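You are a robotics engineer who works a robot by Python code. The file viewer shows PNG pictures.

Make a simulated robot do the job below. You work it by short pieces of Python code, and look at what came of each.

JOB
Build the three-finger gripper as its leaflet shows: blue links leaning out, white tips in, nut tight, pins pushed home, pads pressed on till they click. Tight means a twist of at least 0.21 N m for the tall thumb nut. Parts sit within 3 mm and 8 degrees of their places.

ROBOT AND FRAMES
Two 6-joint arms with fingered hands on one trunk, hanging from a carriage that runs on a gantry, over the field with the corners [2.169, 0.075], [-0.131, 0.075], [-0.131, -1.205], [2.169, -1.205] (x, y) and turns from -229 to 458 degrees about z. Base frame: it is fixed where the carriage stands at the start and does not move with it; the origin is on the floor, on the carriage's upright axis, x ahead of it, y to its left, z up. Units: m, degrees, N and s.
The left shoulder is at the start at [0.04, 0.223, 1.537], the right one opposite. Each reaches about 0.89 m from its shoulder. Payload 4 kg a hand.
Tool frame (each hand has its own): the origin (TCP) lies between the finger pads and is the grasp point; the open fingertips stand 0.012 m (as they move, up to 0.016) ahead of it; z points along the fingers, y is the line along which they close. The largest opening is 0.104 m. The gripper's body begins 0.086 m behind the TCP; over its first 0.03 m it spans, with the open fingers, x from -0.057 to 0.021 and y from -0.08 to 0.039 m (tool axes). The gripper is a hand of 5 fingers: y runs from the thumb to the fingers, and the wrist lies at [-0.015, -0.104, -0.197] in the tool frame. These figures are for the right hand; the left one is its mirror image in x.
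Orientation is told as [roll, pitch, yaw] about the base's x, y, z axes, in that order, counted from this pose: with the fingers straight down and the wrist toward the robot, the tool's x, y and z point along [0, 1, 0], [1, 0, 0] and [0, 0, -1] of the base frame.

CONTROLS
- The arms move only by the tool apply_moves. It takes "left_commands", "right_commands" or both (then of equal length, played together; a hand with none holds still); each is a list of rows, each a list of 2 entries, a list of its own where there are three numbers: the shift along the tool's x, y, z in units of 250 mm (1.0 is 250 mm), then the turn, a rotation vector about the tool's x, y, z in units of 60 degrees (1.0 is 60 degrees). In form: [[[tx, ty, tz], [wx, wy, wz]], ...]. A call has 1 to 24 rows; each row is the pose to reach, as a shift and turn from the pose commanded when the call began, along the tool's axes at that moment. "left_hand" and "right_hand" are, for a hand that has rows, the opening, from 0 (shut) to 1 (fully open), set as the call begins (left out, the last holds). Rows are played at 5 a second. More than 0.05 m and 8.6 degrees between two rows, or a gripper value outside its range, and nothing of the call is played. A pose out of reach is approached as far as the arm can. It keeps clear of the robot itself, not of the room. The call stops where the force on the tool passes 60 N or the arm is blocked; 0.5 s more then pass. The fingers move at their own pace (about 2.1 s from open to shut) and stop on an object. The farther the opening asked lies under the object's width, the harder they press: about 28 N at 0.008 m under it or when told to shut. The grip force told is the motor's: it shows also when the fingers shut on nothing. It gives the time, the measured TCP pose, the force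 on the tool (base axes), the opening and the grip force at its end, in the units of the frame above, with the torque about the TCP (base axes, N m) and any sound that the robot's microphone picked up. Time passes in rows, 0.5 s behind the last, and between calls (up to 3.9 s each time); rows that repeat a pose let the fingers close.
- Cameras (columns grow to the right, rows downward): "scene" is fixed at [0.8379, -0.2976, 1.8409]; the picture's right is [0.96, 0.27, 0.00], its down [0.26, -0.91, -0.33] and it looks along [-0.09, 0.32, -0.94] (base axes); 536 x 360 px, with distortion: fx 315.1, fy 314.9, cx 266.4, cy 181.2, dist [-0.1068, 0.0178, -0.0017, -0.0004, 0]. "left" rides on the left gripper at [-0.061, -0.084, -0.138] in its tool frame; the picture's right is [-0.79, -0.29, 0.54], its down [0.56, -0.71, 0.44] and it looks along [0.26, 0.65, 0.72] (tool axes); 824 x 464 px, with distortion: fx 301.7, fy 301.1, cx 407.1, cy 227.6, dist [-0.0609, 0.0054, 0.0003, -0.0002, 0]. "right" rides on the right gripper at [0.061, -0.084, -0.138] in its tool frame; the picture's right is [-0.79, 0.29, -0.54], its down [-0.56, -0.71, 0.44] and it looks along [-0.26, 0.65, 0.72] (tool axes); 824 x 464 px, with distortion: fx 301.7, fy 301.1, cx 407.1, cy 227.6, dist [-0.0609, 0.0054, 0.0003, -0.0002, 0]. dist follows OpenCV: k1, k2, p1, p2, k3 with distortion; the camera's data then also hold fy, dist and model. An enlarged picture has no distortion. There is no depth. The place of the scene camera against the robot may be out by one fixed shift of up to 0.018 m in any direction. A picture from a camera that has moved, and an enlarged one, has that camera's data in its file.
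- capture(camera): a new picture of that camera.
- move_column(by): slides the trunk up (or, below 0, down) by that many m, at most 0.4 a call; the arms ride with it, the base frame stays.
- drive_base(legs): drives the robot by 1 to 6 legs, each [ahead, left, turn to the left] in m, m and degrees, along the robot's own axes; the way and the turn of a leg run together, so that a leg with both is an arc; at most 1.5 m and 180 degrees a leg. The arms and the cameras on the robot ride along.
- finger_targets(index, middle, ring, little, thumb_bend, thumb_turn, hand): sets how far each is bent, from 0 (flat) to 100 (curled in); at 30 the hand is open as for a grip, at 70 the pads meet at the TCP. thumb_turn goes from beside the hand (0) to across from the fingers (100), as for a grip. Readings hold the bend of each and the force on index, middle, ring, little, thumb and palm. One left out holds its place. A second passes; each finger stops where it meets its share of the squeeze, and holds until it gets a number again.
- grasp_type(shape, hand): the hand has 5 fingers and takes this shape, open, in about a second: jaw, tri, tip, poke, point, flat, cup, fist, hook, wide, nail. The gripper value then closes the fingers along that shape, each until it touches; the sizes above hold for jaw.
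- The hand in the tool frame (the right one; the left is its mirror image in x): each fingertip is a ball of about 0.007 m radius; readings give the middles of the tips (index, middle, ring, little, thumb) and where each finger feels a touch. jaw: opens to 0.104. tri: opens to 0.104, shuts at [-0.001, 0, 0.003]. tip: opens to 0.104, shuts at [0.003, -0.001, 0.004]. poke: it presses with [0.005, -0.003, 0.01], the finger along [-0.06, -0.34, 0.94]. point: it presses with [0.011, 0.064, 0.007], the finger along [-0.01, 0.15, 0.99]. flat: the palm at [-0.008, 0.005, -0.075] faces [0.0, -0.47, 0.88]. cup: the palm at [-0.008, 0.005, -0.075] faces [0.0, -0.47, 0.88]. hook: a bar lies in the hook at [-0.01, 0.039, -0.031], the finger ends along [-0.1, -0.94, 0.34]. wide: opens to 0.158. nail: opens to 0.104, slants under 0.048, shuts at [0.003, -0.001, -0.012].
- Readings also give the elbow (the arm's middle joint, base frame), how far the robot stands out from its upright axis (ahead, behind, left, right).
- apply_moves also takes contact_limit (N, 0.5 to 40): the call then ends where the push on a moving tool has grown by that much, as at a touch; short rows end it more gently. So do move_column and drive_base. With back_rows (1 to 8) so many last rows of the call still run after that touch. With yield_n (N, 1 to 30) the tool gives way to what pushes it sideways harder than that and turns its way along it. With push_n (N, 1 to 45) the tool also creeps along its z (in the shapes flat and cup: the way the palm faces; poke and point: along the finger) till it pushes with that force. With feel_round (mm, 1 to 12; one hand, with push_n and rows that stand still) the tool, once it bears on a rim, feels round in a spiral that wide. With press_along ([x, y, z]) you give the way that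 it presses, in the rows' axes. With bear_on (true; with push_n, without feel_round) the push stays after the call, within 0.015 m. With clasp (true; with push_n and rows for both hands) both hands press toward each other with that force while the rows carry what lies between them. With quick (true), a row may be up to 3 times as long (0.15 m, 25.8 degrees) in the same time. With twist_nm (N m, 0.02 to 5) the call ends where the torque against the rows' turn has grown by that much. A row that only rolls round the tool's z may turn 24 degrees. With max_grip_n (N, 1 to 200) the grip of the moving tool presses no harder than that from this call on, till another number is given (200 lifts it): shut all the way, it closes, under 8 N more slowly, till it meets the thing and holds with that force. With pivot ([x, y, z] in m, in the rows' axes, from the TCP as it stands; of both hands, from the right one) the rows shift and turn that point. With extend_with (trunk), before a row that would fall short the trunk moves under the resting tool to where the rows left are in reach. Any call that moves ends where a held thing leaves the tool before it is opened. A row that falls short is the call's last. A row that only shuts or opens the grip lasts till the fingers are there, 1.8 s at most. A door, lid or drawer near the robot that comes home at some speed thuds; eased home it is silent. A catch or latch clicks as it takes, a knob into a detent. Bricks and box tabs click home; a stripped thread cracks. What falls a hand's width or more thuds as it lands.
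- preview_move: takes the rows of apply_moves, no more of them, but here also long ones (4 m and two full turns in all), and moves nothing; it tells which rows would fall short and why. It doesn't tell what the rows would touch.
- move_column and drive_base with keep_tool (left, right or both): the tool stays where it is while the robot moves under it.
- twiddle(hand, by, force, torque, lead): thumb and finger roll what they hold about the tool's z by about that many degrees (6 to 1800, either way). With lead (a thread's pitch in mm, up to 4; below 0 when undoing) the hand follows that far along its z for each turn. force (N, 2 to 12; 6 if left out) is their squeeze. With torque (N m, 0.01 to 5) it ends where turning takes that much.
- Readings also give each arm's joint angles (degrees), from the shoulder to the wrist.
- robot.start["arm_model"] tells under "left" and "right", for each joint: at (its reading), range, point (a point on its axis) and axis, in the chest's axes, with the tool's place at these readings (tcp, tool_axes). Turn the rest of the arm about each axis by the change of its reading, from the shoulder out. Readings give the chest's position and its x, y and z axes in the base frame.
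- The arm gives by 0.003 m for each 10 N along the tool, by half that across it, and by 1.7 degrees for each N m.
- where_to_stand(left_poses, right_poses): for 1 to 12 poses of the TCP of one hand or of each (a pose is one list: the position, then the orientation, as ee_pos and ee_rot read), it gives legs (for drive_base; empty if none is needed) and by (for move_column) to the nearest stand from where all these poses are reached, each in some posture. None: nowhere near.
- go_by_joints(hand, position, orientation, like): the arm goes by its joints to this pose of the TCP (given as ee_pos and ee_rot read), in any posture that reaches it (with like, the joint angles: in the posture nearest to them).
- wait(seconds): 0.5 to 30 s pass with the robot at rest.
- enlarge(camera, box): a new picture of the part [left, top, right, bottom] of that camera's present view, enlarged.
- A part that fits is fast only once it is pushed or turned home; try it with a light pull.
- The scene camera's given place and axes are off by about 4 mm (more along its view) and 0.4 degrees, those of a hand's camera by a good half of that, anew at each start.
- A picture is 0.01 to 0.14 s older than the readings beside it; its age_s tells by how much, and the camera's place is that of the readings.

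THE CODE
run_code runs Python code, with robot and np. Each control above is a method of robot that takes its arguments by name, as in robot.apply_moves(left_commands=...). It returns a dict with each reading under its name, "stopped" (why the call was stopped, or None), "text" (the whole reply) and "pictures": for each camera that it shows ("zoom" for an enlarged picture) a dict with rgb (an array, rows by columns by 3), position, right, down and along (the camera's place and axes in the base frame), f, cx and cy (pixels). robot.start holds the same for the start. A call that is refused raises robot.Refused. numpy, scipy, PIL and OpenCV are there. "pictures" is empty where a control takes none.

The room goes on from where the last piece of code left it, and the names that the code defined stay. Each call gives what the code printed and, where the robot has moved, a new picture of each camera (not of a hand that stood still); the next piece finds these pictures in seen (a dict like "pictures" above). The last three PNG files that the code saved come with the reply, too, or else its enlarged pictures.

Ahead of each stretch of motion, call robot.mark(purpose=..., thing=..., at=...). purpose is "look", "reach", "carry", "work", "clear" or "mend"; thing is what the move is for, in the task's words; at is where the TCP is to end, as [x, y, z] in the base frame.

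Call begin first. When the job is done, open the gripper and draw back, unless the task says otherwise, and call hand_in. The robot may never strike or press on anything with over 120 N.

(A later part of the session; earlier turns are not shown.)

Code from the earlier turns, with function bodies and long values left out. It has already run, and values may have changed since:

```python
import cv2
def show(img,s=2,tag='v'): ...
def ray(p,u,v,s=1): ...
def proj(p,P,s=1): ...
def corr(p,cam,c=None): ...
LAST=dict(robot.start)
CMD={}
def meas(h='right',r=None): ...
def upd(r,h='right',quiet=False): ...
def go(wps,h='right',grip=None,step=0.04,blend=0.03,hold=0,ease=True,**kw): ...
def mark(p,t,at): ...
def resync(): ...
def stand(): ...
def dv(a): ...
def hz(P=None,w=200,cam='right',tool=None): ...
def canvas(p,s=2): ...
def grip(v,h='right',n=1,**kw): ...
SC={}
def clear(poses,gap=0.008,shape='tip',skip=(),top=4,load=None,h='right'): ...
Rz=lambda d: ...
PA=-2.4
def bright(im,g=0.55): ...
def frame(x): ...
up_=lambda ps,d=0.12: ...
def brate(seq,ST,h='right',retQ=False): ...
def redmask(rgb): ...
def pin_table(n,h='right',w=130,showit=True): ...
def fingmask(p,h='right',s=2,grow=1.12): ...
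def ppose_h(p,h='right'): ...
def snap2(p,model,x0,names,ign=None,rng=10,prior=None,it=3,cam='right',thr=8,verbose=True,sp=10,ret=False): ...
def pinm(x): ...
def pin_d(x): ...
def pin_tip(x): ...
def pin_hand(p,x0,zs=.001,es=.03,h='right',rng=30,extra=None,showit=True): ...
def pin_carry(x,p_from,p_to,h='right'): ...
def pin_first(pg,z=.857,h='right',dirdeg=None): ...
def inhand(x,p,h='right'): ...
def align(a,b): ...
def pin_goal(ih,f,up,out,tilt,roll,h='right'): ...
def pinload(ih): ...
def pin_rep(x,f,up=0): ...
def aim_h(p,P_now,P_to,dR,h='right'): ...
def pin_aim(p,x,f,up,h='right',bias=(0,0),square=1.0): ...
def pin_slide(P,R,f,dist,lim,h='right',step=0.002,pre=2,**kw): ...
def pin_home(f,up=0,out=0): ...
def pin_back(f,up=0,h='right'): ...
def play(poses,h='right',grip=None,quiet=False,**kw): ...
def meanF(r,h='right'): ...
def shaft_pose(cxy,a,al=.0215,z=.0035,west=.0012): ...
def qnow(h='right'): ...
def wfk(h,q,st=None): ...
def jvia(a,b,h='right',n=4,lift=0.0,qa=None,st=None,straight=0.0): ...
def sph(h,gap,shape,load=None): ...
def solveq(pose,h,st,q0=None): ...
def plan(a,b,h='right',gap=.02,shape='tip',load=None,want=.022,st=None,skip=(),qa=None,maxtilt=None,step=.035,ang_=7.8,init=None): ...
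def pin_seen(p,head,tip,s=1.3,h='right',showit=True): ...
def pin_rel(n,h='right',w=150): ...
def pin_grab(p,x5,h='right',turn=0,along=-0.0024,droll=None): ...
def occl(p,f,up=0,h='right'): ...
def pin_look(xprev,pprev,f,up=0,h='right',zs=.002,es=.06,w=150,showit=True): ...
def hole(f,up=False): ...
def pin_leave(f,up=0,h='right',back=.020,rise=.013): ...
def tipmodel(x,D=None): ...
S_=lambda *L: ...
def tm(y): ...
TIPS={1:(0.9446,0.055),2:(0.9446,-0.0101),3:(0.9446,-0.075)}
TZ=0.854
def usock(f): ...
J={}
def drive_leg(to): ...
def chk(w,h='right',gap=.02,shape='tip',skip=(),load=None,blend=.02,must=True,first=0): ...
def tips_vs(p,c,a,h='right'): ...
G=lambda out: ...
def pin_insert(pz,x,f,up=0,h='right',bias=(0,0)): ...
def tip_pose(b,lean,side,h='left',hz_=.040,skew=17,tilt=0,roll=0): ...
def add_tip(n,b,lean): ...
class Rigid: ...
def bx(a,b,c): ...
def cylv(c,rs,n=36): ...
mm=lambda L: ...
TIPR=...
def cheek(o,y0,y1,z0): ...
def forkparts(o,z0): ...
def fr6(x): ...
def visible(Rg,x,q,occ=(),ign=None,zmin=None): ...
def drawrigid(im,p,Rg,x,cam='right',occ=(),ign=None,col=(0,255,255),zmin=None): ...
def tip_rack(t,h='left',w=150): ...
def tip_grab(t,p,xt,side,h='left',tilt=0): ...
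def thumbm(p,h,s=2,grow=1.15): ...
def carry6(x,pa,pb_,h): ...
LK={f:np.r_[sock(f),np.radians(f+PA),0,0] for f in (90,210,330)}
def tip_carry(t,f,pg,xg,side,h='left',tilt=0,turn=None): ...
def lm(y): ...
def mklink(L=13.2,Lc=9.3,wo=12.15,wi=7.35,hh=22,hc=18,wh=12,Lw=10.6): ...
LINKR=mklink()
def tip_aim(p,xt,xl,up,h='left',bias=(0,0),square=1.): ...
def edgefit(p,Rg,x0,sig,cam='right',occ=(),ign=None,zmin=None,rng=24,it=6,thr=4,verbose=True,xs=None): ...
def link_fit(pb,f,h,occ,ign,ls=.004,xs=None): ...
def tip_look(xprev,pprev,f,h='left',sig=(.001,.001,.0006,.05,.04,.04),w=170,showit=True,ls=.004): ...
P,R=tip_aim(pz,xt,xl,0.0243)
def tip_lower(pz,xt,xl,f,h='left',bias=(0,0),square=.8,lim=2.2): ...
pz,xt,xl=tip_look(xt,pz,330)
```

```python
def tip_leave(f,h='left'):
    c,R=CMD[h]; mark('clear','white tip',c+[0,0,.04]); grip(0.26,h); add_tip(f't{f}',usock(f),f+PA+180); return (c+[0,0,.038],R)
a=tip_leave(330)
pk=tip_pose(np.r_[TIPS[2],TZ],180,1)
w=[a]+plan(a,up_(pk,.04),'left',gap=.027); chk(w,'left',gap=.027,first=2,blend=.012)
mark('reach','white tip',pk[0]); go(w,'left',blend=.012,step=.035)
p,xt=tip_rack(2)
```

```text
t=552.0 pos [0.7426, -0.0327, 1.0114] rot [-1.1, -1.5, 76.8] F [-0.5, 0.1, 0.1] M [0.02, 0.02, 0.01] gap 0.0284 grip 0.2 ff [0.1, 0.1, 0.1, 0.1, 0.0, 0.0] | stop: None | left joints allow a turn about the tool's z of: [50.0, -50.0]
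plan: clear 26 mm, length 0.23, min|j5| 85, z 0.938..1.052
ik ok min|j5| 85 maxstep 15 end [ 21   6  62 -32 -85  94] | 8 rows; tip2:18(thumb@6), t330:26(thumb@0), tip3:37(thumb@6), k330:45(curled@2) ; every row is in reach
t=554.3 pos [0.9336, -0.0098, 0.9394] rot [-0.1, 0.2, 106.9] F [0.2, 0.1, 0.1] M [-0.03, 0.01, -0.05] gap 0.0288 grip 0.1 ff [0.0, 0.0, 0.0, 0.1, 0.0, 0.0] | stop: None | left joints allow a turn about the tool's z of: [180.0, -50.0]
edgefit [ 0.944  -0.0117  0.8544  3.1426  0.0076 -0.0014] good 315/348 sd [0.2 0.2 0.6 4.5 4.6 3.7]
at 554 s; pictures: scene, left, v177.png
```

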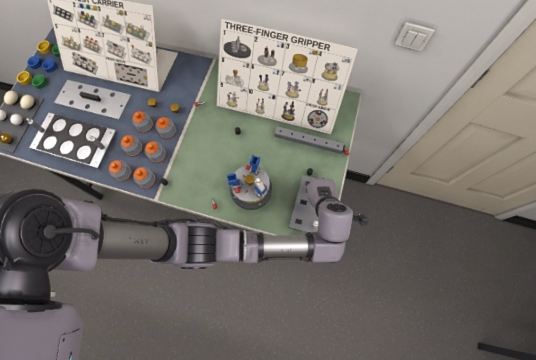

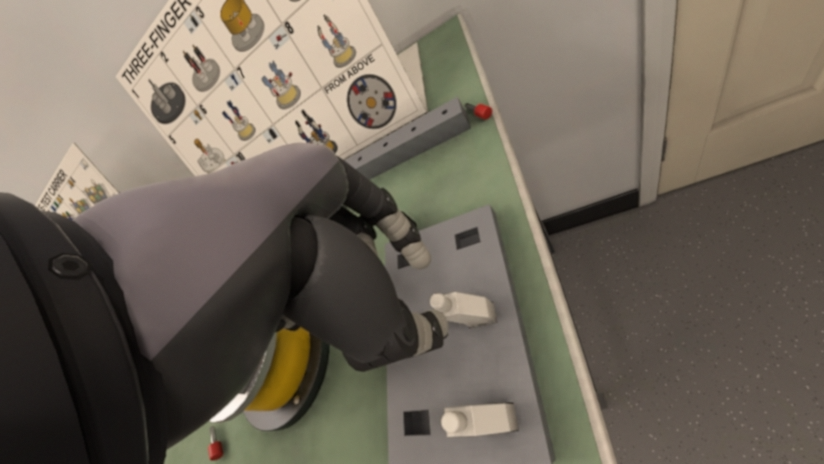

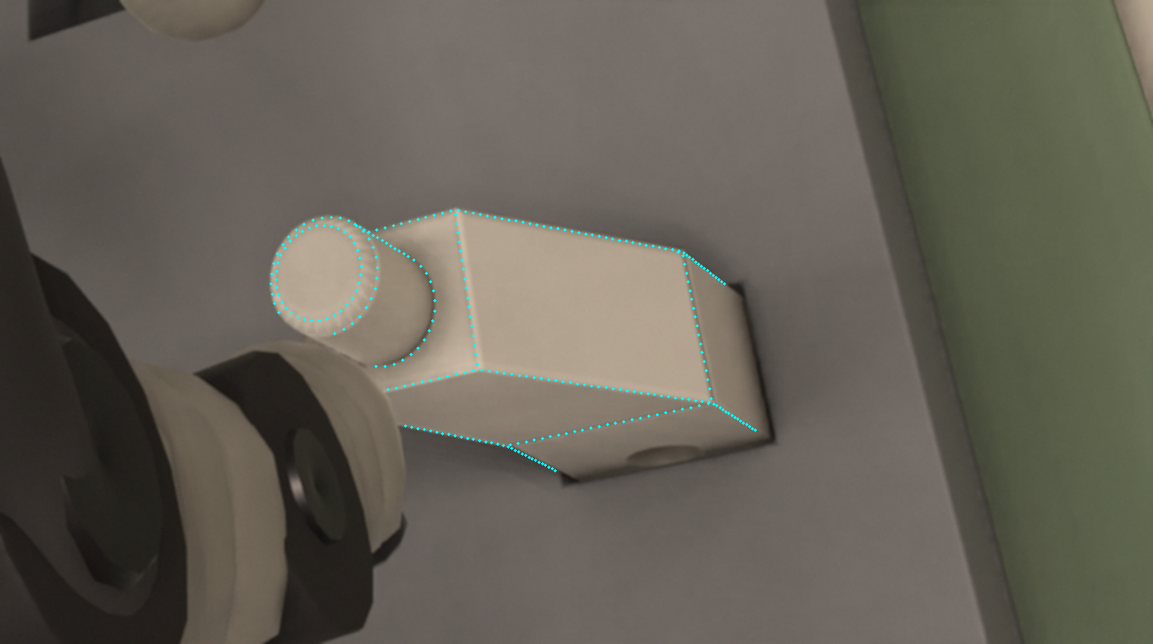

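```python
def pre_turn(pose,turn):
    st=stand(); O=np.array([st[0],st[1],0]); Z_=Rz(st[2]-turn); return O+Z_@(pose[0]-O),Z_@pose[1]
def tip_carry(t,f,pg,xg,side,h='left',tilt=0,turn=None,over=.053):
    del SC[f'tip{t}']; m=ppose_h(pg,h); b,F=frame(xg); bt=m[1].T@(b-m[0]); ld=[[*(m[1].T@(b+F@np.array(v)-m[0])),r] for v,r in (((0,0,.008),.0125),((0,0,.022),.012),((.008,0,.045),.011))]
    _,Rg=tip_pose(usock(f),f+PA+180,side,h,tilt=tilt); g=(usock(f)+[0,0,.029]-Rg@bt,Rg); c,R=CMD[h]; a=(c+[0,0,.03],R); mark('carry','white tip',g[0]-[0,0,.03])
    g0=pre_turn(up_(g,over),turn); w=[a]+plan(a,g0,h,gap=.011,load=ld,maxtilt=25)
    print('sweep',clear([pre_turn(up_(g,over),t_) for t_ in np.linspace(turn,stand()[2],8)],.011,'tip',load=np.array(ld)*[-1,1,1,1],h=h))
    chk(w,h,gap=.011,load=ld,blend=.012,first=2); go(w,h,step=.03,blend=.012)
    upd(robot.drive_base(legs=[[0,0,turn-stand()[2]]]),h); resync()
    w=[up_(g,.02),g]; chk(w,h,gap=.011,load=ld,blend=.012); go(w,h,step=.02,blend=.012,hold=4); return tip_look(xg,pg,f,h)
_tg=tip_grab
def tip_grab(t,p,xt,side,h='left',tilt=0):
    b=np.r_[xt[:2],.8545]+(np.r_[xt[4:6],0]*.04); P_,R_=tip_pose(b,180,side,h,tilt=tilt); idx=dv(180-90*side+(90 if h=='right' else -90)); P_=P_-.0013*idx
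    P=CMD[h][0]+(P_-ppose_h(p,h)[0])+[0,0,xt[2]-.8545]; mark('reach','white tip',P)
    go([(P+[0,0,.028],R_),(P,R_)],h,step=.012,blend=.004); grip(0.0,h,n=4,max_grip_n=12); print(LAST.get(h+'_touch'))
    pg=hz(w=150,tool=[-0.008,-0.002,0.024],cam=h); ig=thumbm(pg,h); m=ppose_h(pg,h); x0=np.r_[m[0]+(b-P_),np.pi,0,0]; x0[2]=xt[2]
    x,gd=edgefit(pg,TIPR,x0,[.002,.002,.001,.03,.03,.03],h,ign=ig,zmin=.867,rng=34,it=7); assert gd>.7
    return pg,x
pg,xg=tip_grab(2,p,xt,1)
pz,xt,xl=tip_carry(2,210,pg,xg,1,turn=35)
```

```text
t=555.9 pos [0.9346, -0.01, 0.8979] rot [-0.1, 0.2, 106.9] F [1.1, -0.2, 0.2] M [0.01, -0.01, 0.02] gap 0.0288 grip 0.0 ff [0.1, 0.0, 0.0, 0.1, 0.0, 0.0] | stop: None | left joints allow a turn about the tool's z of: [160.0, -30.0]
t=558.1 pos [0.9346, -0.0098, 0.8979] rot [-0.1, 0.1, 106.9] F [0.8, 0.1, 0.0] M [0.02, -0.01, 0.04] gap 0.0123 grip 11.6 ff [9.8, 0.1, 0.0, 0.0, 9.4, 0.0] | stop: None | left joints allow a turn about the tool's z of: [160.0, -30.0]
[[-0.0048, 0.0063, 0.0028], None, None, None, [-0.001, -0.0084, 0.0023]]
edgefit [ 0.9442 -0.0123  0.8556  3.0965 -0.0118 -0.0022] good 257/279 sd [0.2 0.3 0.6 8.5 7.1 6.3]
plan: clear 25 mm, length 0.21, min|j5| 74, z 0.927..1.093
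sweep t330:22(load@4), k210:55(load@6), k330:55(load@3), k90:82(load@6)
ik ok min|j5| 74 maxstep 9 end [  2  50 113  85 -87 -58] | 23 rows; rack:19(load@0), tip3:24(load@3), table:35(load@0), k330:100(curled@3) ; every row is in reach
t=563.4 pos [0.8512, -0.1071, 1.0939] rot [0.0, -0.4, -66.4] F [0.0, 0.7, -0.3] M [-0.02, 0.0, -0.01] gap 0.0116 grip 12.0 ff [10.6, 0.1, 0.0, 0.1, 10.6, 0.0] | stop: None | left joints allow a turn about the tool's z of: [20.0, -170.0]
t=564.7 pos [0.6724, -0.028, 1.0944] rot [-0.2, -0.4, -45.0] F [-0.2, 0.6, -0.3] M [-0.01, -0.01, 0.0] gap 0.0116 grip 12.2 ff [10.3, 0.0, 0.1, 0.0, 10.3, 0.0] | stop: None | 
ik ok min|j5| 88 maxstep 4 end [  2  42 106  78 -89 -65] | 3 rows; k210:2(load@3), t330:45(curled@3), nutf:48(load@3), plate:54(load@3) ; every row is in reach
t=567.2 pos [0.675, -0.031, 1.0394] rot [0.1, 0.2, -45.5] F [0.5, -0.9, -0.9] M [-0.01, -0.01, -0.02] gap 0.0116 grip 11.5 ff [10.3, 0.0, 0.0, 0.1, 10.3, 0.0] | stop: None | left joints allow a turn about the tool's z of: [30.0, -190.0]
fits 0.87 0.83; foot in fork: out -1.48 cw -3.17 up 28.81 | yaw -1.3 lean out 0.2 cw -0.4 | fork off [-2.2  1.7  0.3] [-0.   0.1]
at 567 s; pictures: scene, right, left, v178.png
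```

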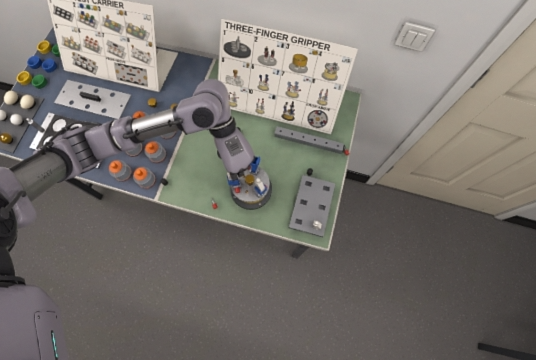

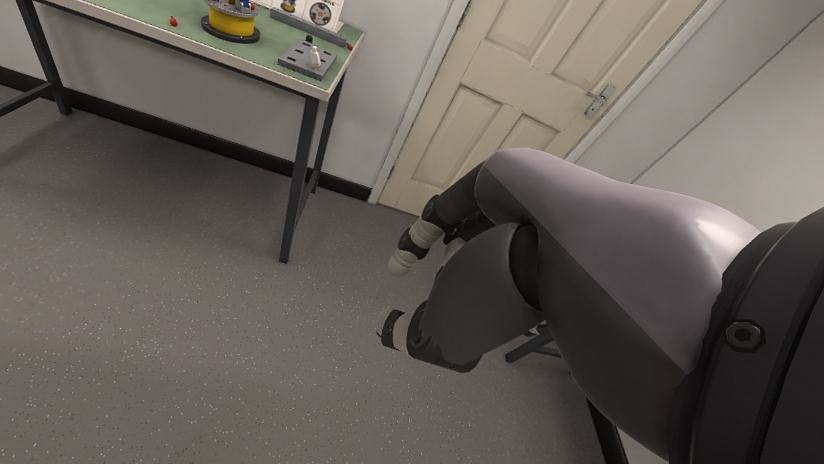

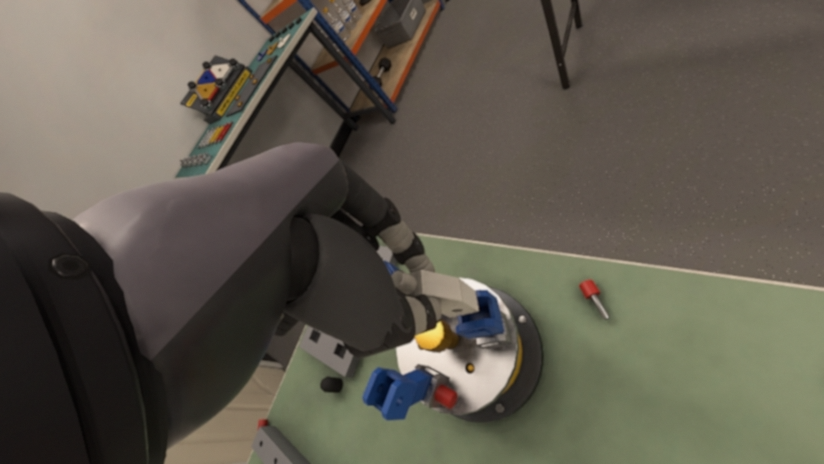

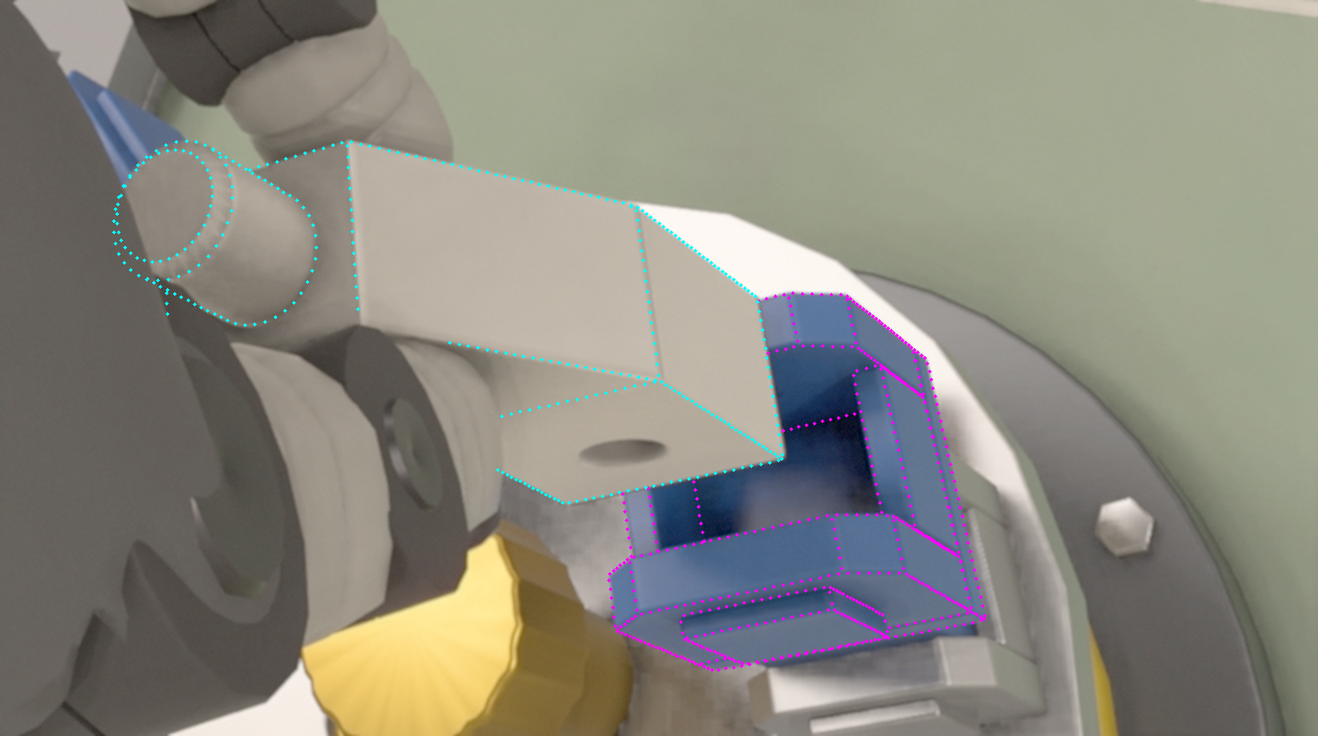

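```python
P,R=tip_aim(pz,xt,xl,0.0248,square=.8)
go([(P,R)],'left',step=.004,hold=4)
pz,xt,xl=tip_look(xt,pz,210)
```

```text
t=568.6 pos [0.6711, -0.0281, 1.0351] rot [-0.2, -0.2, -44.2] F [0.0, 0.0, -0.6] M [-0.01, 0.02, -0.03] gap 0.0116 grip 12.3 ff [10.3, 0.0, 0.0, 0.0, 10.3, 0.1] | stop: None | left joints allow a turn about the tool's z of: [30.0, -190.0]
fits 0.85 0.85; foot in fork: out 0.81 cw 0.54 up 25.41 | yaw -0.1 lean out 0.1 cw 0.1 | fork off [-2.7  0.4  0.8] [-0.  0.]
at 569 s; pictures: scene, left, v179.png
```

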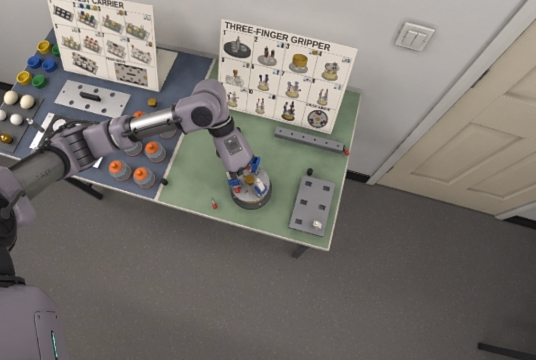

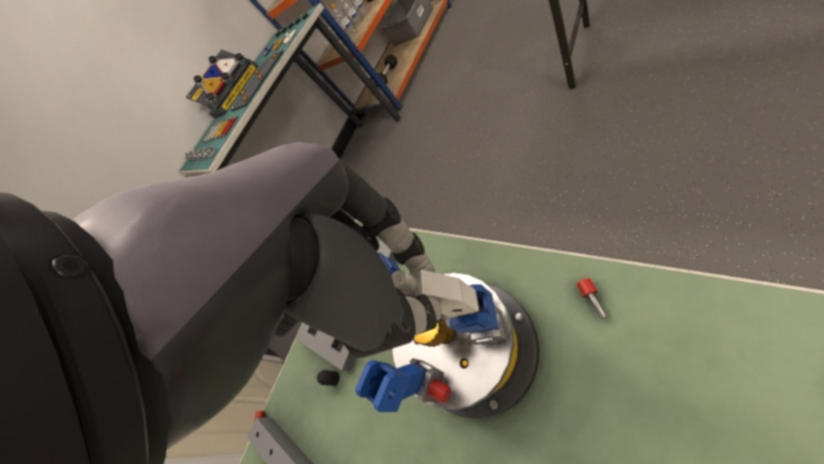

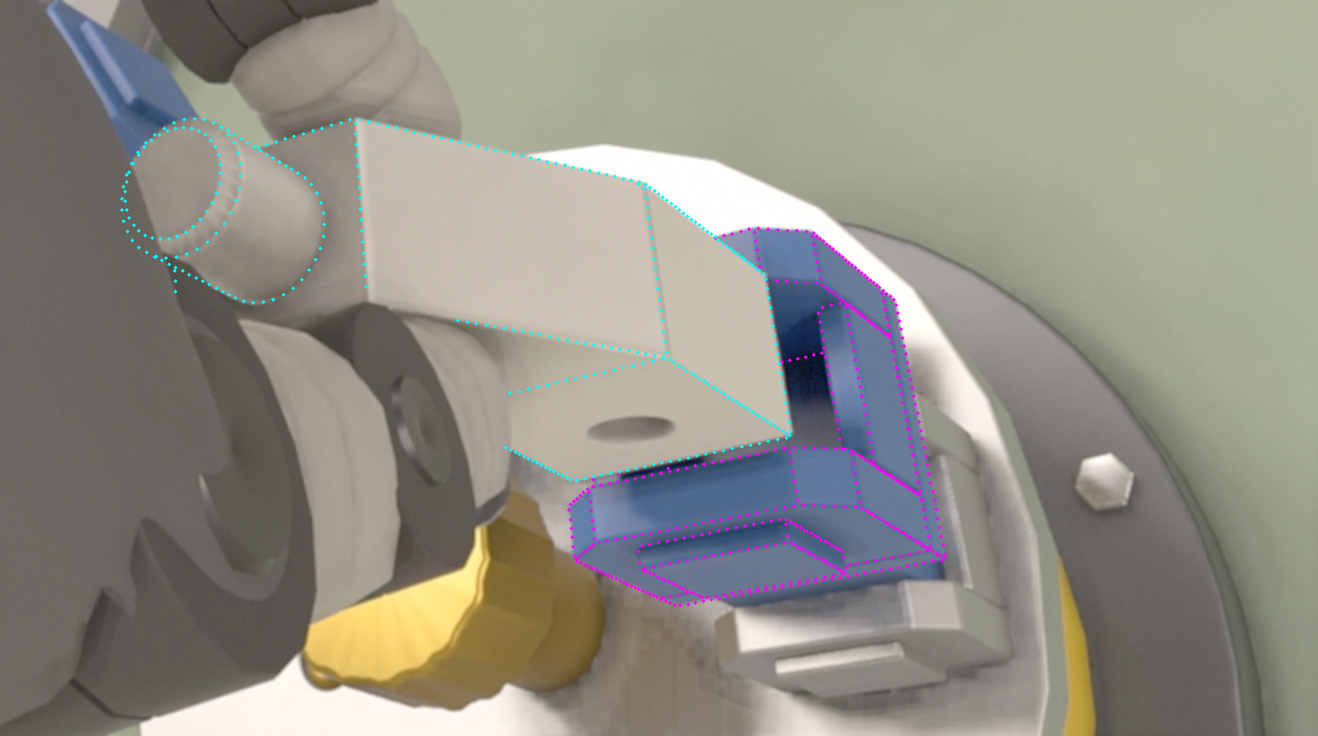

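```python
left=tip_lower(pz,xt,xl,210)
pz,xt,xl=tip_look(xt,pz,210)
```

```text
t=572.6 pos [0.6727, -0.0285, 1.0105] rot [-0.2, -0.2, -44.2] F [-0.1, -0.6, 0.5] M [0.03, -0.01, 0.0] gap 0.0123 grip 11.8 ff [11.1, 0.0, 0.0, 0.0, 11.0, 0.1] | stop: stopped in row 18 (left hand): the force on the tool changed by as much as was asked; the commanded pose now lies on the row's line, as far along as the tool got | left joints allow a turn about the tool's z of: [30.0, -190.0] / stopped in row 18 (left hand): the force on the tool changed by as much as was asked; the commanded pose now lies on the row's line, as far along as the tool got
  ended 4.6 mm from aim
foot over floor about 0.8
fits 0.74 0.81; foot in fork: out -0.80 cw -0.32 up 1.12 | yaw -1.0 lean out -0.2 cw -0.1 | fork off [-0.4  1.2  1.1] [0.  0.1]
at 573 s; pictures: scene, left, v180.png
```

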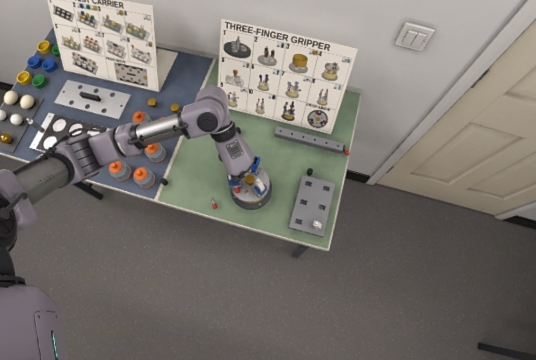

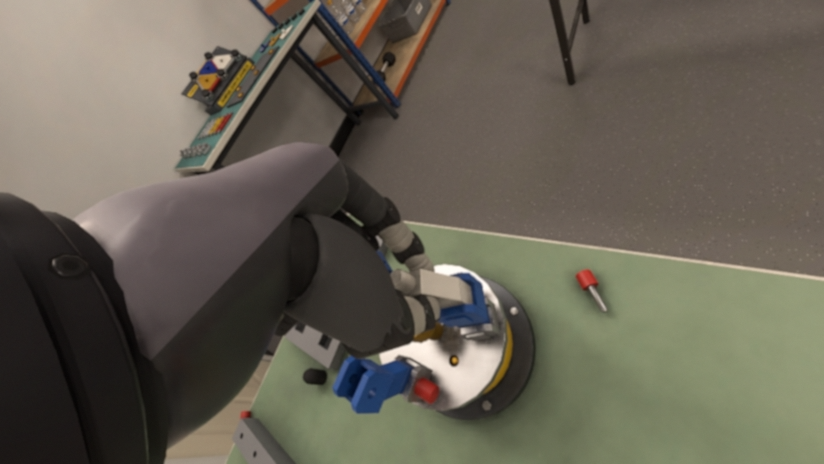

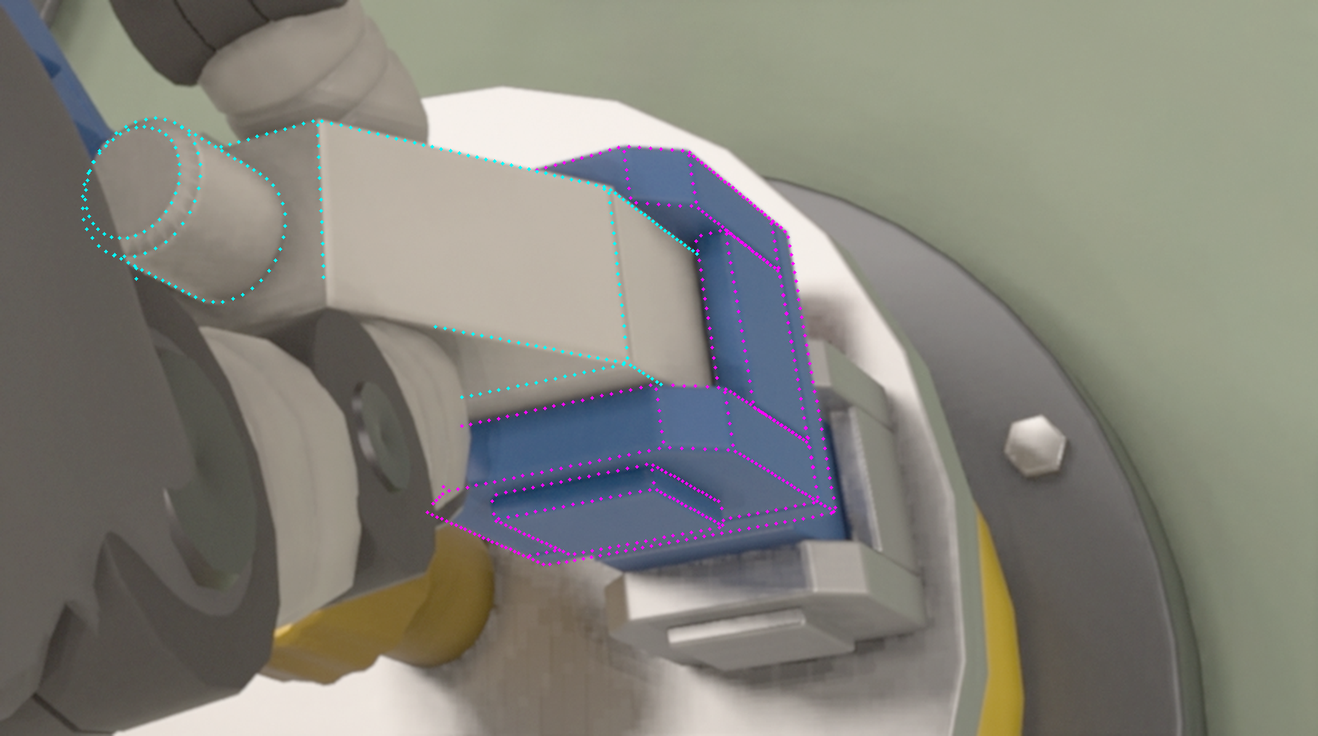

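```python
add_tip('t210',usock(210),210+PA+180); s=stand()
for tilt in (8,12):
    pk=tip_pose(np.r_[TIPS[3],TZ],180,-1,tilt=tilt); pl=tip_pose(usock(90),90+PA+180,-1,tilt=tilt)
    HD=[4,8,12,16,20,24,28,32,36,40]
    print(tilt,HD,'\n',brate([up_(pk,.04),pk],[(s[0],s[1],h_,s[3]) for h_ in HD],'left').round(),'\n',brate([up_(pl,.085),pl],[(s[0],s[1],h_,s[3]) for h_ in HD],'left').round())
    print(clear([pk],.027,'tip',skip=('tip3',),h='left'),'|',clear([pl],.027,'tip',h='left'))
print(brate(J['e90U'][1],[(s[0],s[1],h_,s[3]) for h_ in HD],'left').round())
```

```text
8 [4, 8, 12, 16, 20, 24, 28, 32, 36, 40] 
 [ 35.  32.  28.  25.  22.   9. -99. -99. -99. -99.] 
 [-99. -99. -99. -99. -99. -99.   1.  23.  25.  26.]
rack:21(thumb@0), table:37(thumb@0), k330:58(cam@0), t330:58(cam@0) | k90:13(thumb@0), t210:37(thumb@0), t330:45(index@0), k210:46(thumb@0)
12 [4, 8, 12, 16, 20, 24, 28, 32, 36, 40] 
 [ 33.  36.  31.  28.  23.  18. -99. -99. -99. -99.] 
 [-99. -99. -99. -99. -99. -99.   7.  21.  24.  25.]
rack:21(thumb@0), table:37(thumb@0), k330:47(cam@0), t330:47(cam@0) | k90:13(thumb@0), t210:35(thumb@0), t330:44(index@0), k210:46(thumb@0)
[-99. -99. -99. -99. -99. -99. -99.  12.  16.  10.]
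at 573 s; pictures: none, as the robot has not moved
```

```python
a=tip_leave(210); a=(a[0]+[0,0,.012],a[1]); go([a],'left',step=.03)
pk=tip_pose(np.r_[TIPS[3],TZ],180,-1,tilt=12); mark('reach','white tip',pk[0])
print(clear([pre_turn(a,t_) for t_ in np.linspace(stand()[2],stand()[2]+15,6)],.027,'tip',h='left'))
upd(robot.drive_base(legs=[[0,0,20-stand()[2]]]),'left'); resync()
w=plan(CMD['left'],up_(pk,.04),'left',gap=.027); chk(w,'left',gap=.027,blend=.012); go(w,'left',blend=.012,step=.035)
p,xt=tip_rack(3)
```

```text
t=574.1 pos [0.6727, -0.0286, 1.0102] rot [-0.2, -0.2, -44.2] F [0.4, 0.8, -0.9] M [-0.02, 0.0, 0.0] gap 0.0272 grip 0.0 ff [0.0, 0.1, 0.1, 0.1, 0.1, 0.1] | stop: None | left joints allow a turn about the tool's z of: [30.0, -190.0]
t=575.2 pos [0.6736, -0.0293, 1.0617] rot [-0.2, -0.2, -44.2] F [0.1, -0.2, -0.5] M [0.01, 0.03, -0.01] gap 0.0276 grip 0.1 ff [0.0, 0.0, 0.0, 0.0, 0.1, 0.1] | stop: None | left joints allow a turn about the tool's z of: [30.0, -180.0]
t330:21(thumb@3), t210:22(thumb@0), k330:60(thumb@3), k210:60(thumb@0)
t=576.6 pos [0.8037, -0.0778, 1.061] rot [-0.2, -0.2, -58.9] F [0.7, 0.2, 0.0] M [0.03, 0.02, 0.01] gap 0.0276 grip 0.0 ff [0.1, 0.0, 0.1, 0.1, 0.1, 0.0] | stop: None | 
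plan: clear 29 mm, length 0.18, min|j5| 86, z 0.939..1.061
ik ok min|j5| 89 maxstep 12 end [  26   19   63   58  -89 -105] | 6 rows; tip3:17(thumb@6), t330:52(thumb@0), rack:61(thumb@6), k330:63(thumb@1) ; every row is in reach
t=579.1 pos [0.9384, -0.0757, 0.9373] rot [11.5, -3.4, -73.5] F [1.0, 0.2, 1.1] M [-0.03, 0.02, 0.0] gap 0.0276 grip 0.1 ff [0.1, 0.1, 0.1, 0.1, 0.0, 0.1] | stop: None | left joints allow a turn about the tool's z of: [70.0, -260.0]
edgefit [ 0.9431 -0.0751  0.8536  3.1474  0.0021 -0.0028] good 318/393 sd [0.3 0.2 0.5 5.1 3.  3. ]
at 579 s; pictures: scene, right, left, v181.png
```

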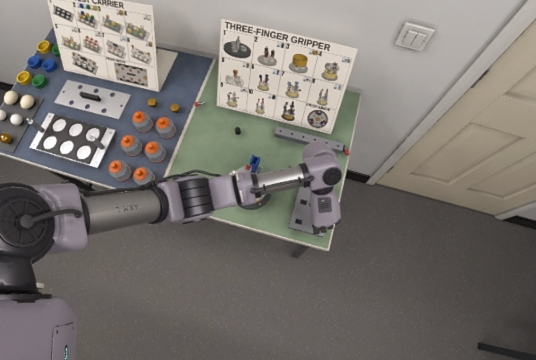

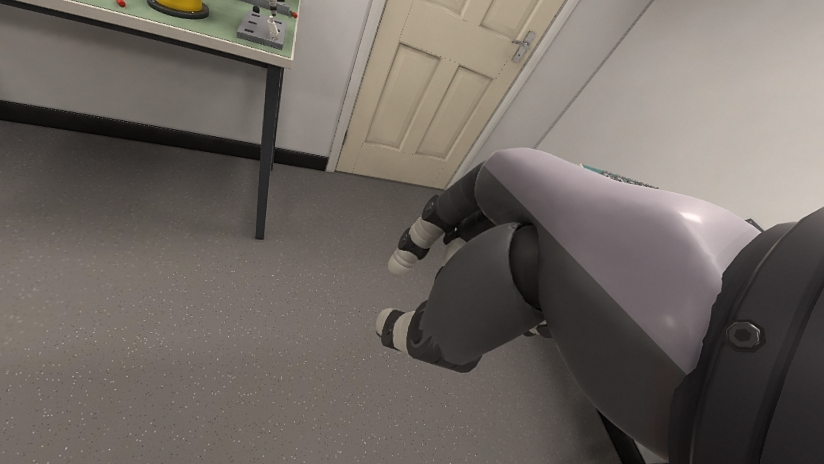

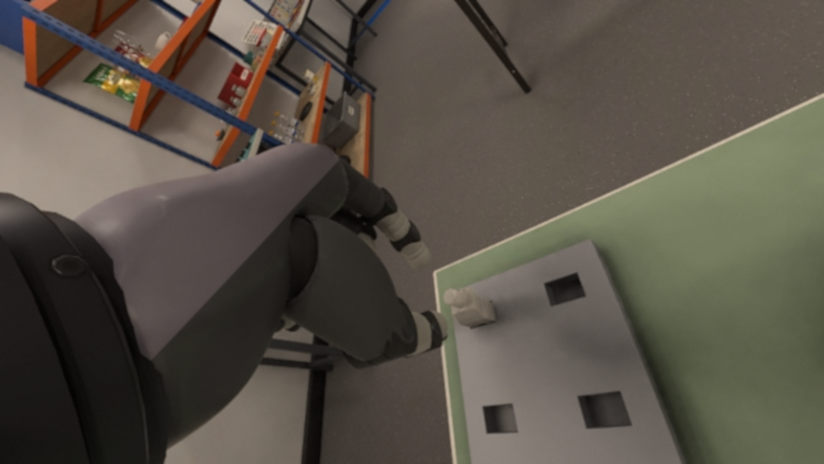

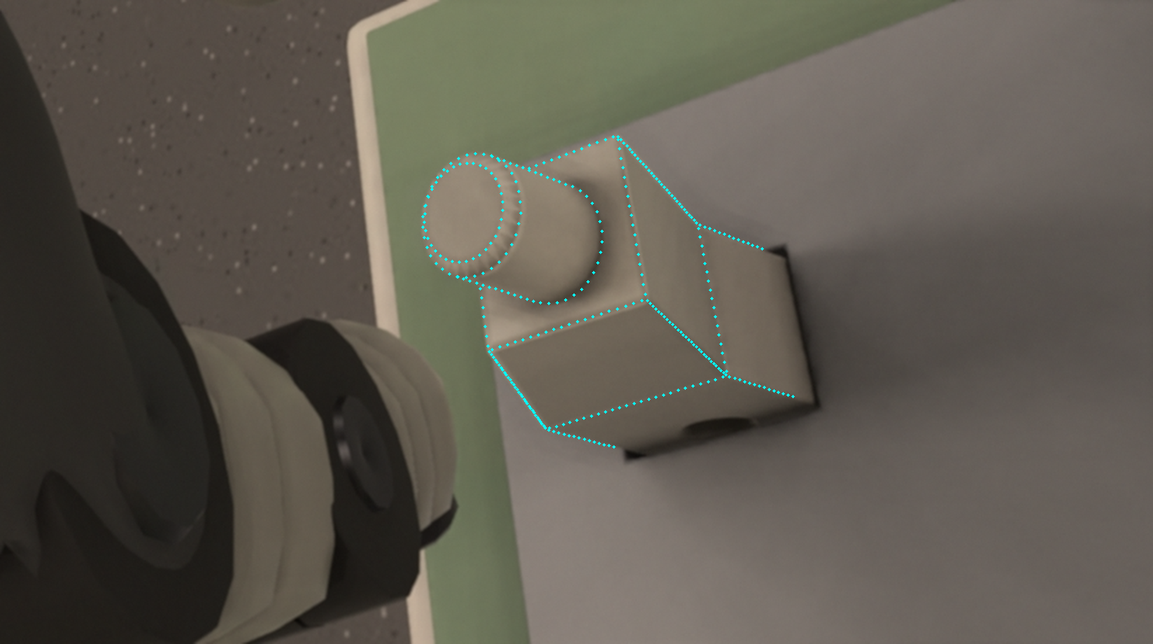

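```python
pg,xg=tip_grab(3,p,xt,-1,tilt=12)
pz,xt,xl=tip_carry(3,90,pg,xg,-1,tilt=12,turn=35,over=.04)
```

```text
t=580.4 pos [0.9406, -0.0761, 0.8973] rot [11.5, -3.4, -73.5] F [0.5, -0.3, -0.6] M [0.0, -0.03, 0.0] gap 0.0276 grip 0.1 ff [0.1, 0.0, 0.0, 0.0, 0.1, 0.0] | stop: None | left joints allow a turn about the tool's z of: [20.0, -250.0]
t=582.4 pos [0.9408, -0.0762, 0.8974] rot [11.5, -3.4, -73.5] F [-0.2, 0.4, 0.6] M [-0.02, 0.03, 0.0] gap 0.0086 grip 11.9 ff [11.0, 0.0, 0.0, 0.1, 11.0, 0.0] | stop: None | left joints allow a turn about the tool's z of: [20.0, -250.0]
[[-0.0052, 0.0057, 0.0041], None, None, None, [-0.001, -0.0063, 0.0023]]
edgefit [ 0.9424 -0.0755  0.855   3.1032  0.0215 -0.0344] good 264/293 sd [0.4 0.3 0.6 7.6 4.3 3.8]
plan: clear 28 mm, length 0.18, min|j5| 66, z 0.928..1.081
sweep k90:42(load@6), t330:44(load@4), k330:59(load@4), t210:61(load@7)
ik ok min|j5| 66 maxstep 11 end [ -6  35 119  30 -67  -7] | 11 rows; rack:26(load@0), table:42(load@0), t330:53(cam@0), k330:67(cam@0) ; every row is in reach
t=585.1 pos [0.8599, -0.0234, 1.0811] rot [11.4, -3.7, -0.5] F [-0.1, 0.2, -0.7] M [0.01, 0.0, 0.0] gap 0.0086 grip 11.7 ff [11.5, 0.0, 0.0, 0.1, 11.4, 0.1] | stop: None | left joints allow a turn about the tool's z of: [80.0, -140.0]
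t=586.5 pos [0.7111, 0.0387, 1.0799] rot [11.3, -3.6, 14.4] F [-0.7, -0.6, -0.5] M [0.01, -0.01, 0.04] gap 0.0086 grip 11.9 ff [11.4, 0.0, 0.0, 0.0, 11.4, 0.0] | stop: None | 
ik ok min|j5| 63 maxstep 6 end [ -5  29 113  27 -63 -13] | 1 rows; k90:2(load@1), nutf:48(load@1), t210:52(thumb@1), plate:54(load@1) ; every row is in reach
t=588.1 pos [0.7117, 0.0379, 1.0429] rot [11.4, -3.6, 14.4] F [0.0, -0.3, 0.2] M [0.0, 0.0, 0.0] gap 0.0076 grip 12.2 ff [11.7, 0.1, 0.1, 0.0, 11.7, 0.0] | stop: None | left joints allow a turn about the tool's z of: [90.0, -150.0]
fits 0.93 0.93; foot in fork: out -1.15 cw 0.15 up 31.56 | yaw 4.2 lean out 0.5 cw 2.0 | fork off [-1.8 -1.5 -0.6] [-0.1  0. ]
at 588 s; pictures: scene, right, left, v182.png
```

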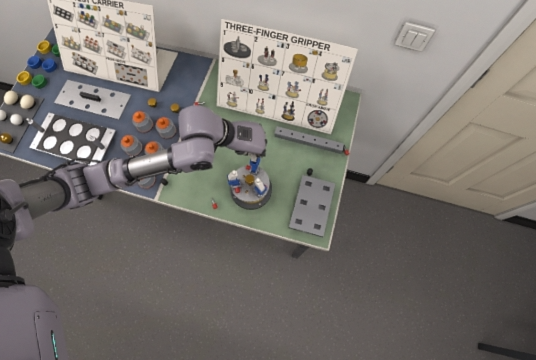

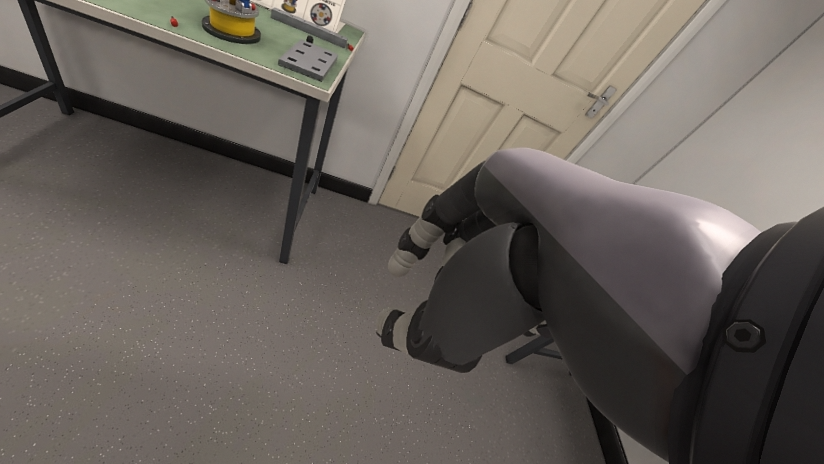

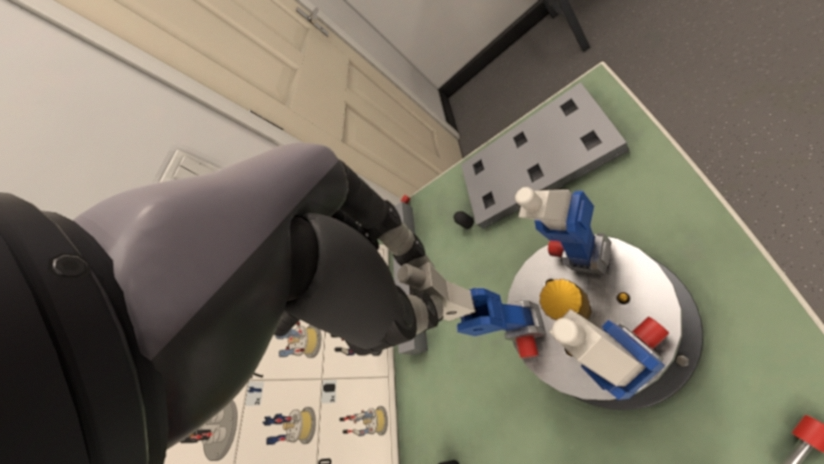

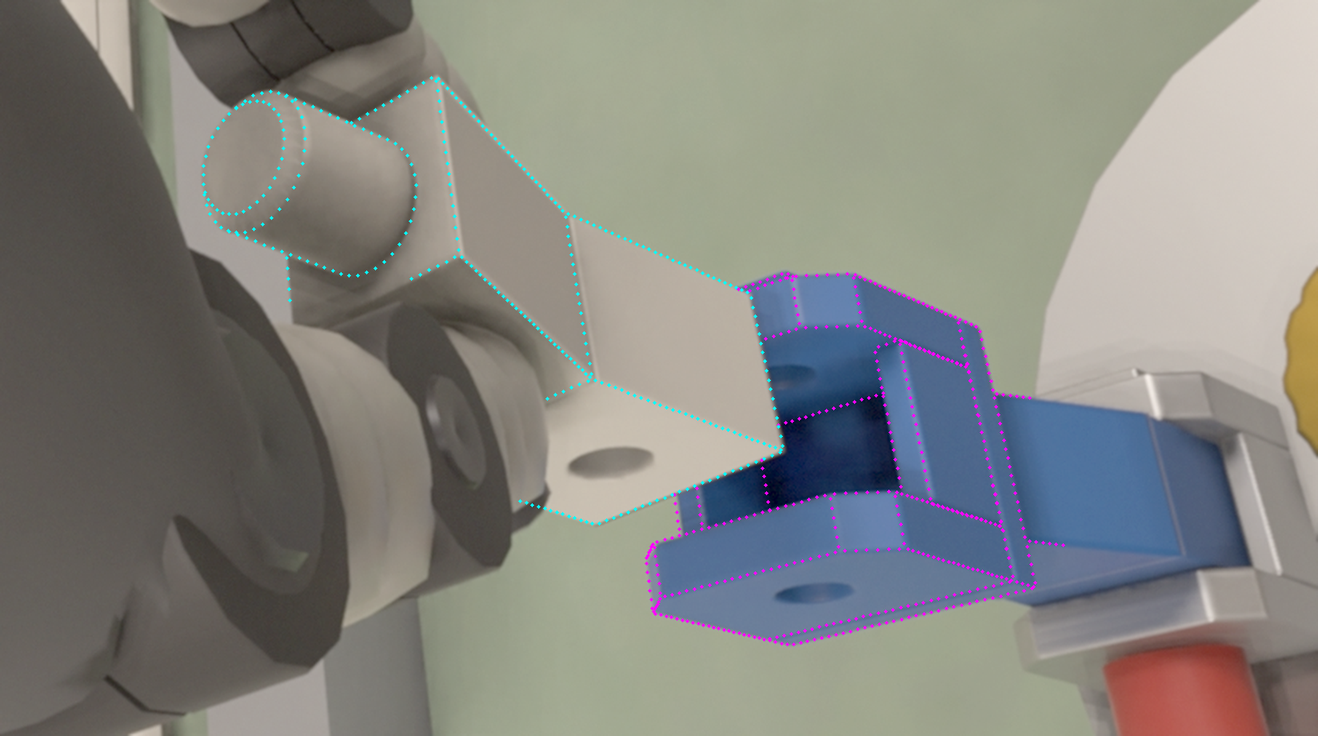

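```python
def on_face(p,x,uv,bb,cam):
    o,d=ray(corr(p,cam),uv[0],uv[1],2); b,F=frame(x); o2=(o-b)@F; d2=d@F; return (o2+d2*(bb-o2[1])/d2[1])*1000
print('link hole',on_face(pz,xl,(814/.8,592.5/.8),-.01215,'left'),'tip hole',on_face(pz,xt,(611/.8,462.5/.8),.007,'left'))
P,R=tip_aim(pz,xt,xl,0.0250,square=.8)
go([(P,R)],'left',step=.004,hold=4)
pz,xt,xl=tip_look(xt,pz,90)
```

```text
link hole [  8.0502 -12.15    63.6892] tip hole [ 0.      7.     10.2465]
t=589.6 pos [0.709, 0.0381, 1.0363] rot [11.5, -5.2, 11.0] F [-0.1, 0.2, -0.1] M [0.02, -0.01, -0.02] gap 0.0075 grip 12.2 ff [11.6, 0.1, 0.0, 0.0, 11.7, 0.0] | stop: None | left joints allow a turn about the tool's z of: [90.0, -160.0]
fits 0.88 0.92; foot in fork: out 1.16 cw -0.29 up 25.29 | yaw -0.0 lean out -0.2 cw 0.8 | fork off [-0.7 -0.9  0. ] [0. 0.]
at 590 s; pictures: scene, left, v183.png
```

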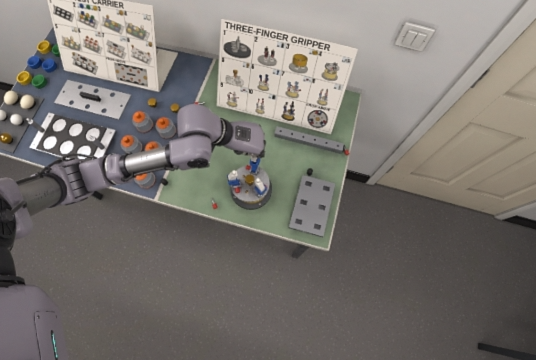

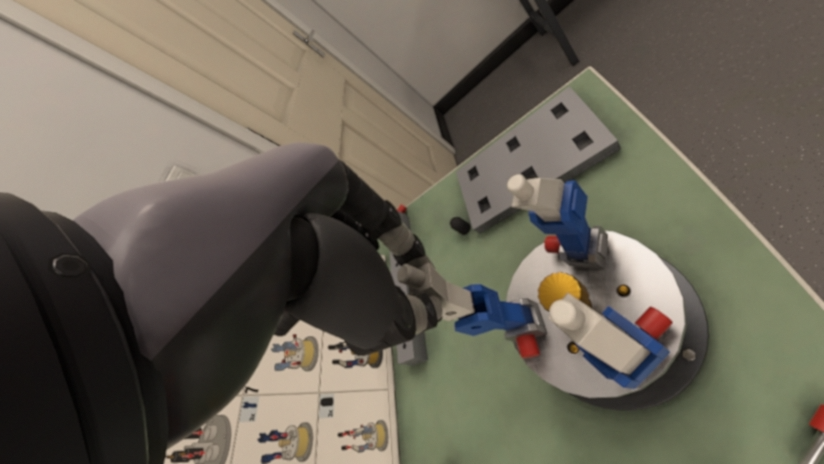

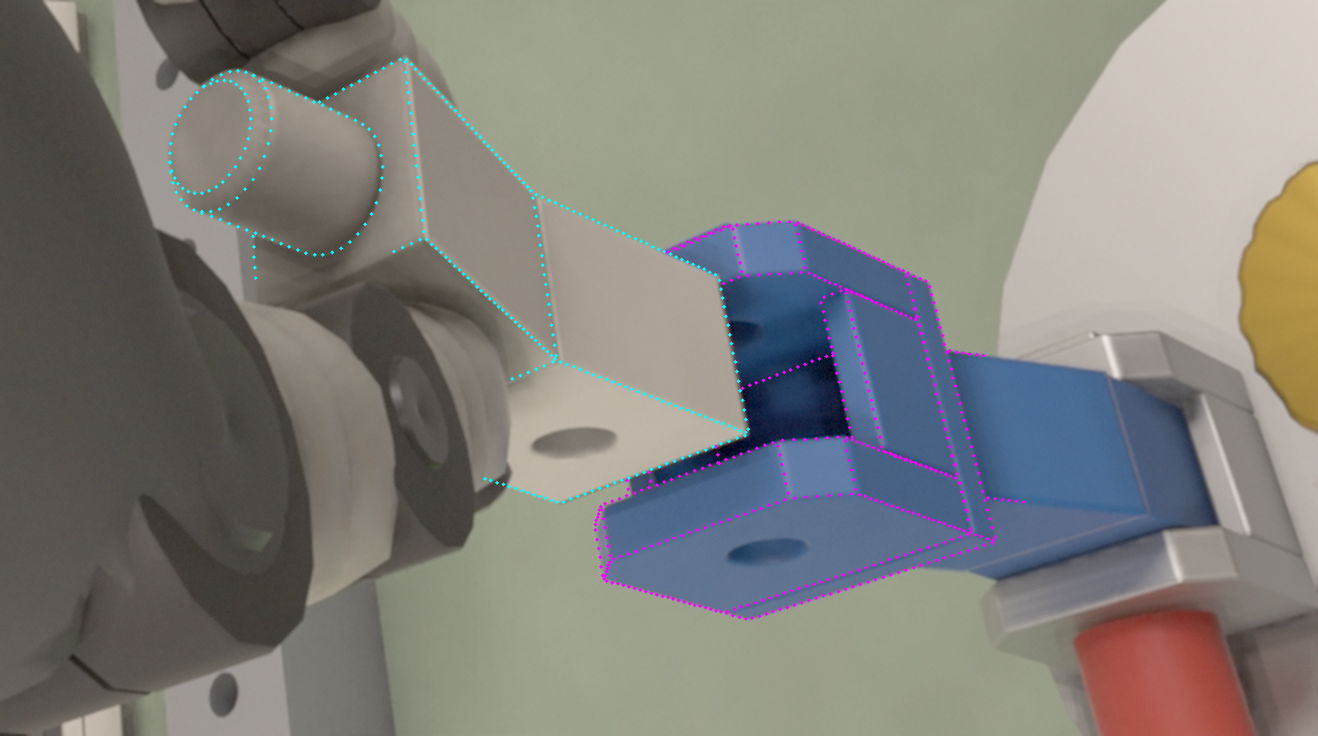

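```python
left=tip_lower(pz,xt,xl,90)
pz,xt,xl=tip_look(xt,pz,90)
```

```text
t=591.5 pos [0.7108, 0.0366, 1.0332] rot [11.1, -5.8, 11.1] F [0.1, 0.3, 0.8] M [-0.01, -0.02, 0.03] gap 0.0071 grip 12.2 ff [12.3, 0.0, 0.1, 0.0, 12.5, 0.0] | stop: stopped in row 7 (left hand): the force on the tool changed by as much as was asked; the commanded pose now lies on the row's line, as far along as the tool got | left joints allow a turn about the tool's z of: [90.0, -160.0] / stopped in row 7 (left hand): the force on the tool changed by as much as was asked; the commanded pose now lies on the row's line, as far along as the tool got
  ended 28.7 mm from aim
foot over floor about 22.2
fits 0.87 0.89; foot in fork: out 1.44 cw -1.29 up 21.83 | yaw -5.8 lean out -0.6 cw 4.3 | fork off [-1.8 -1.2 -0.5] [-0.2  0.1]
at 592 s; pictures: scene, left, v184.png
```

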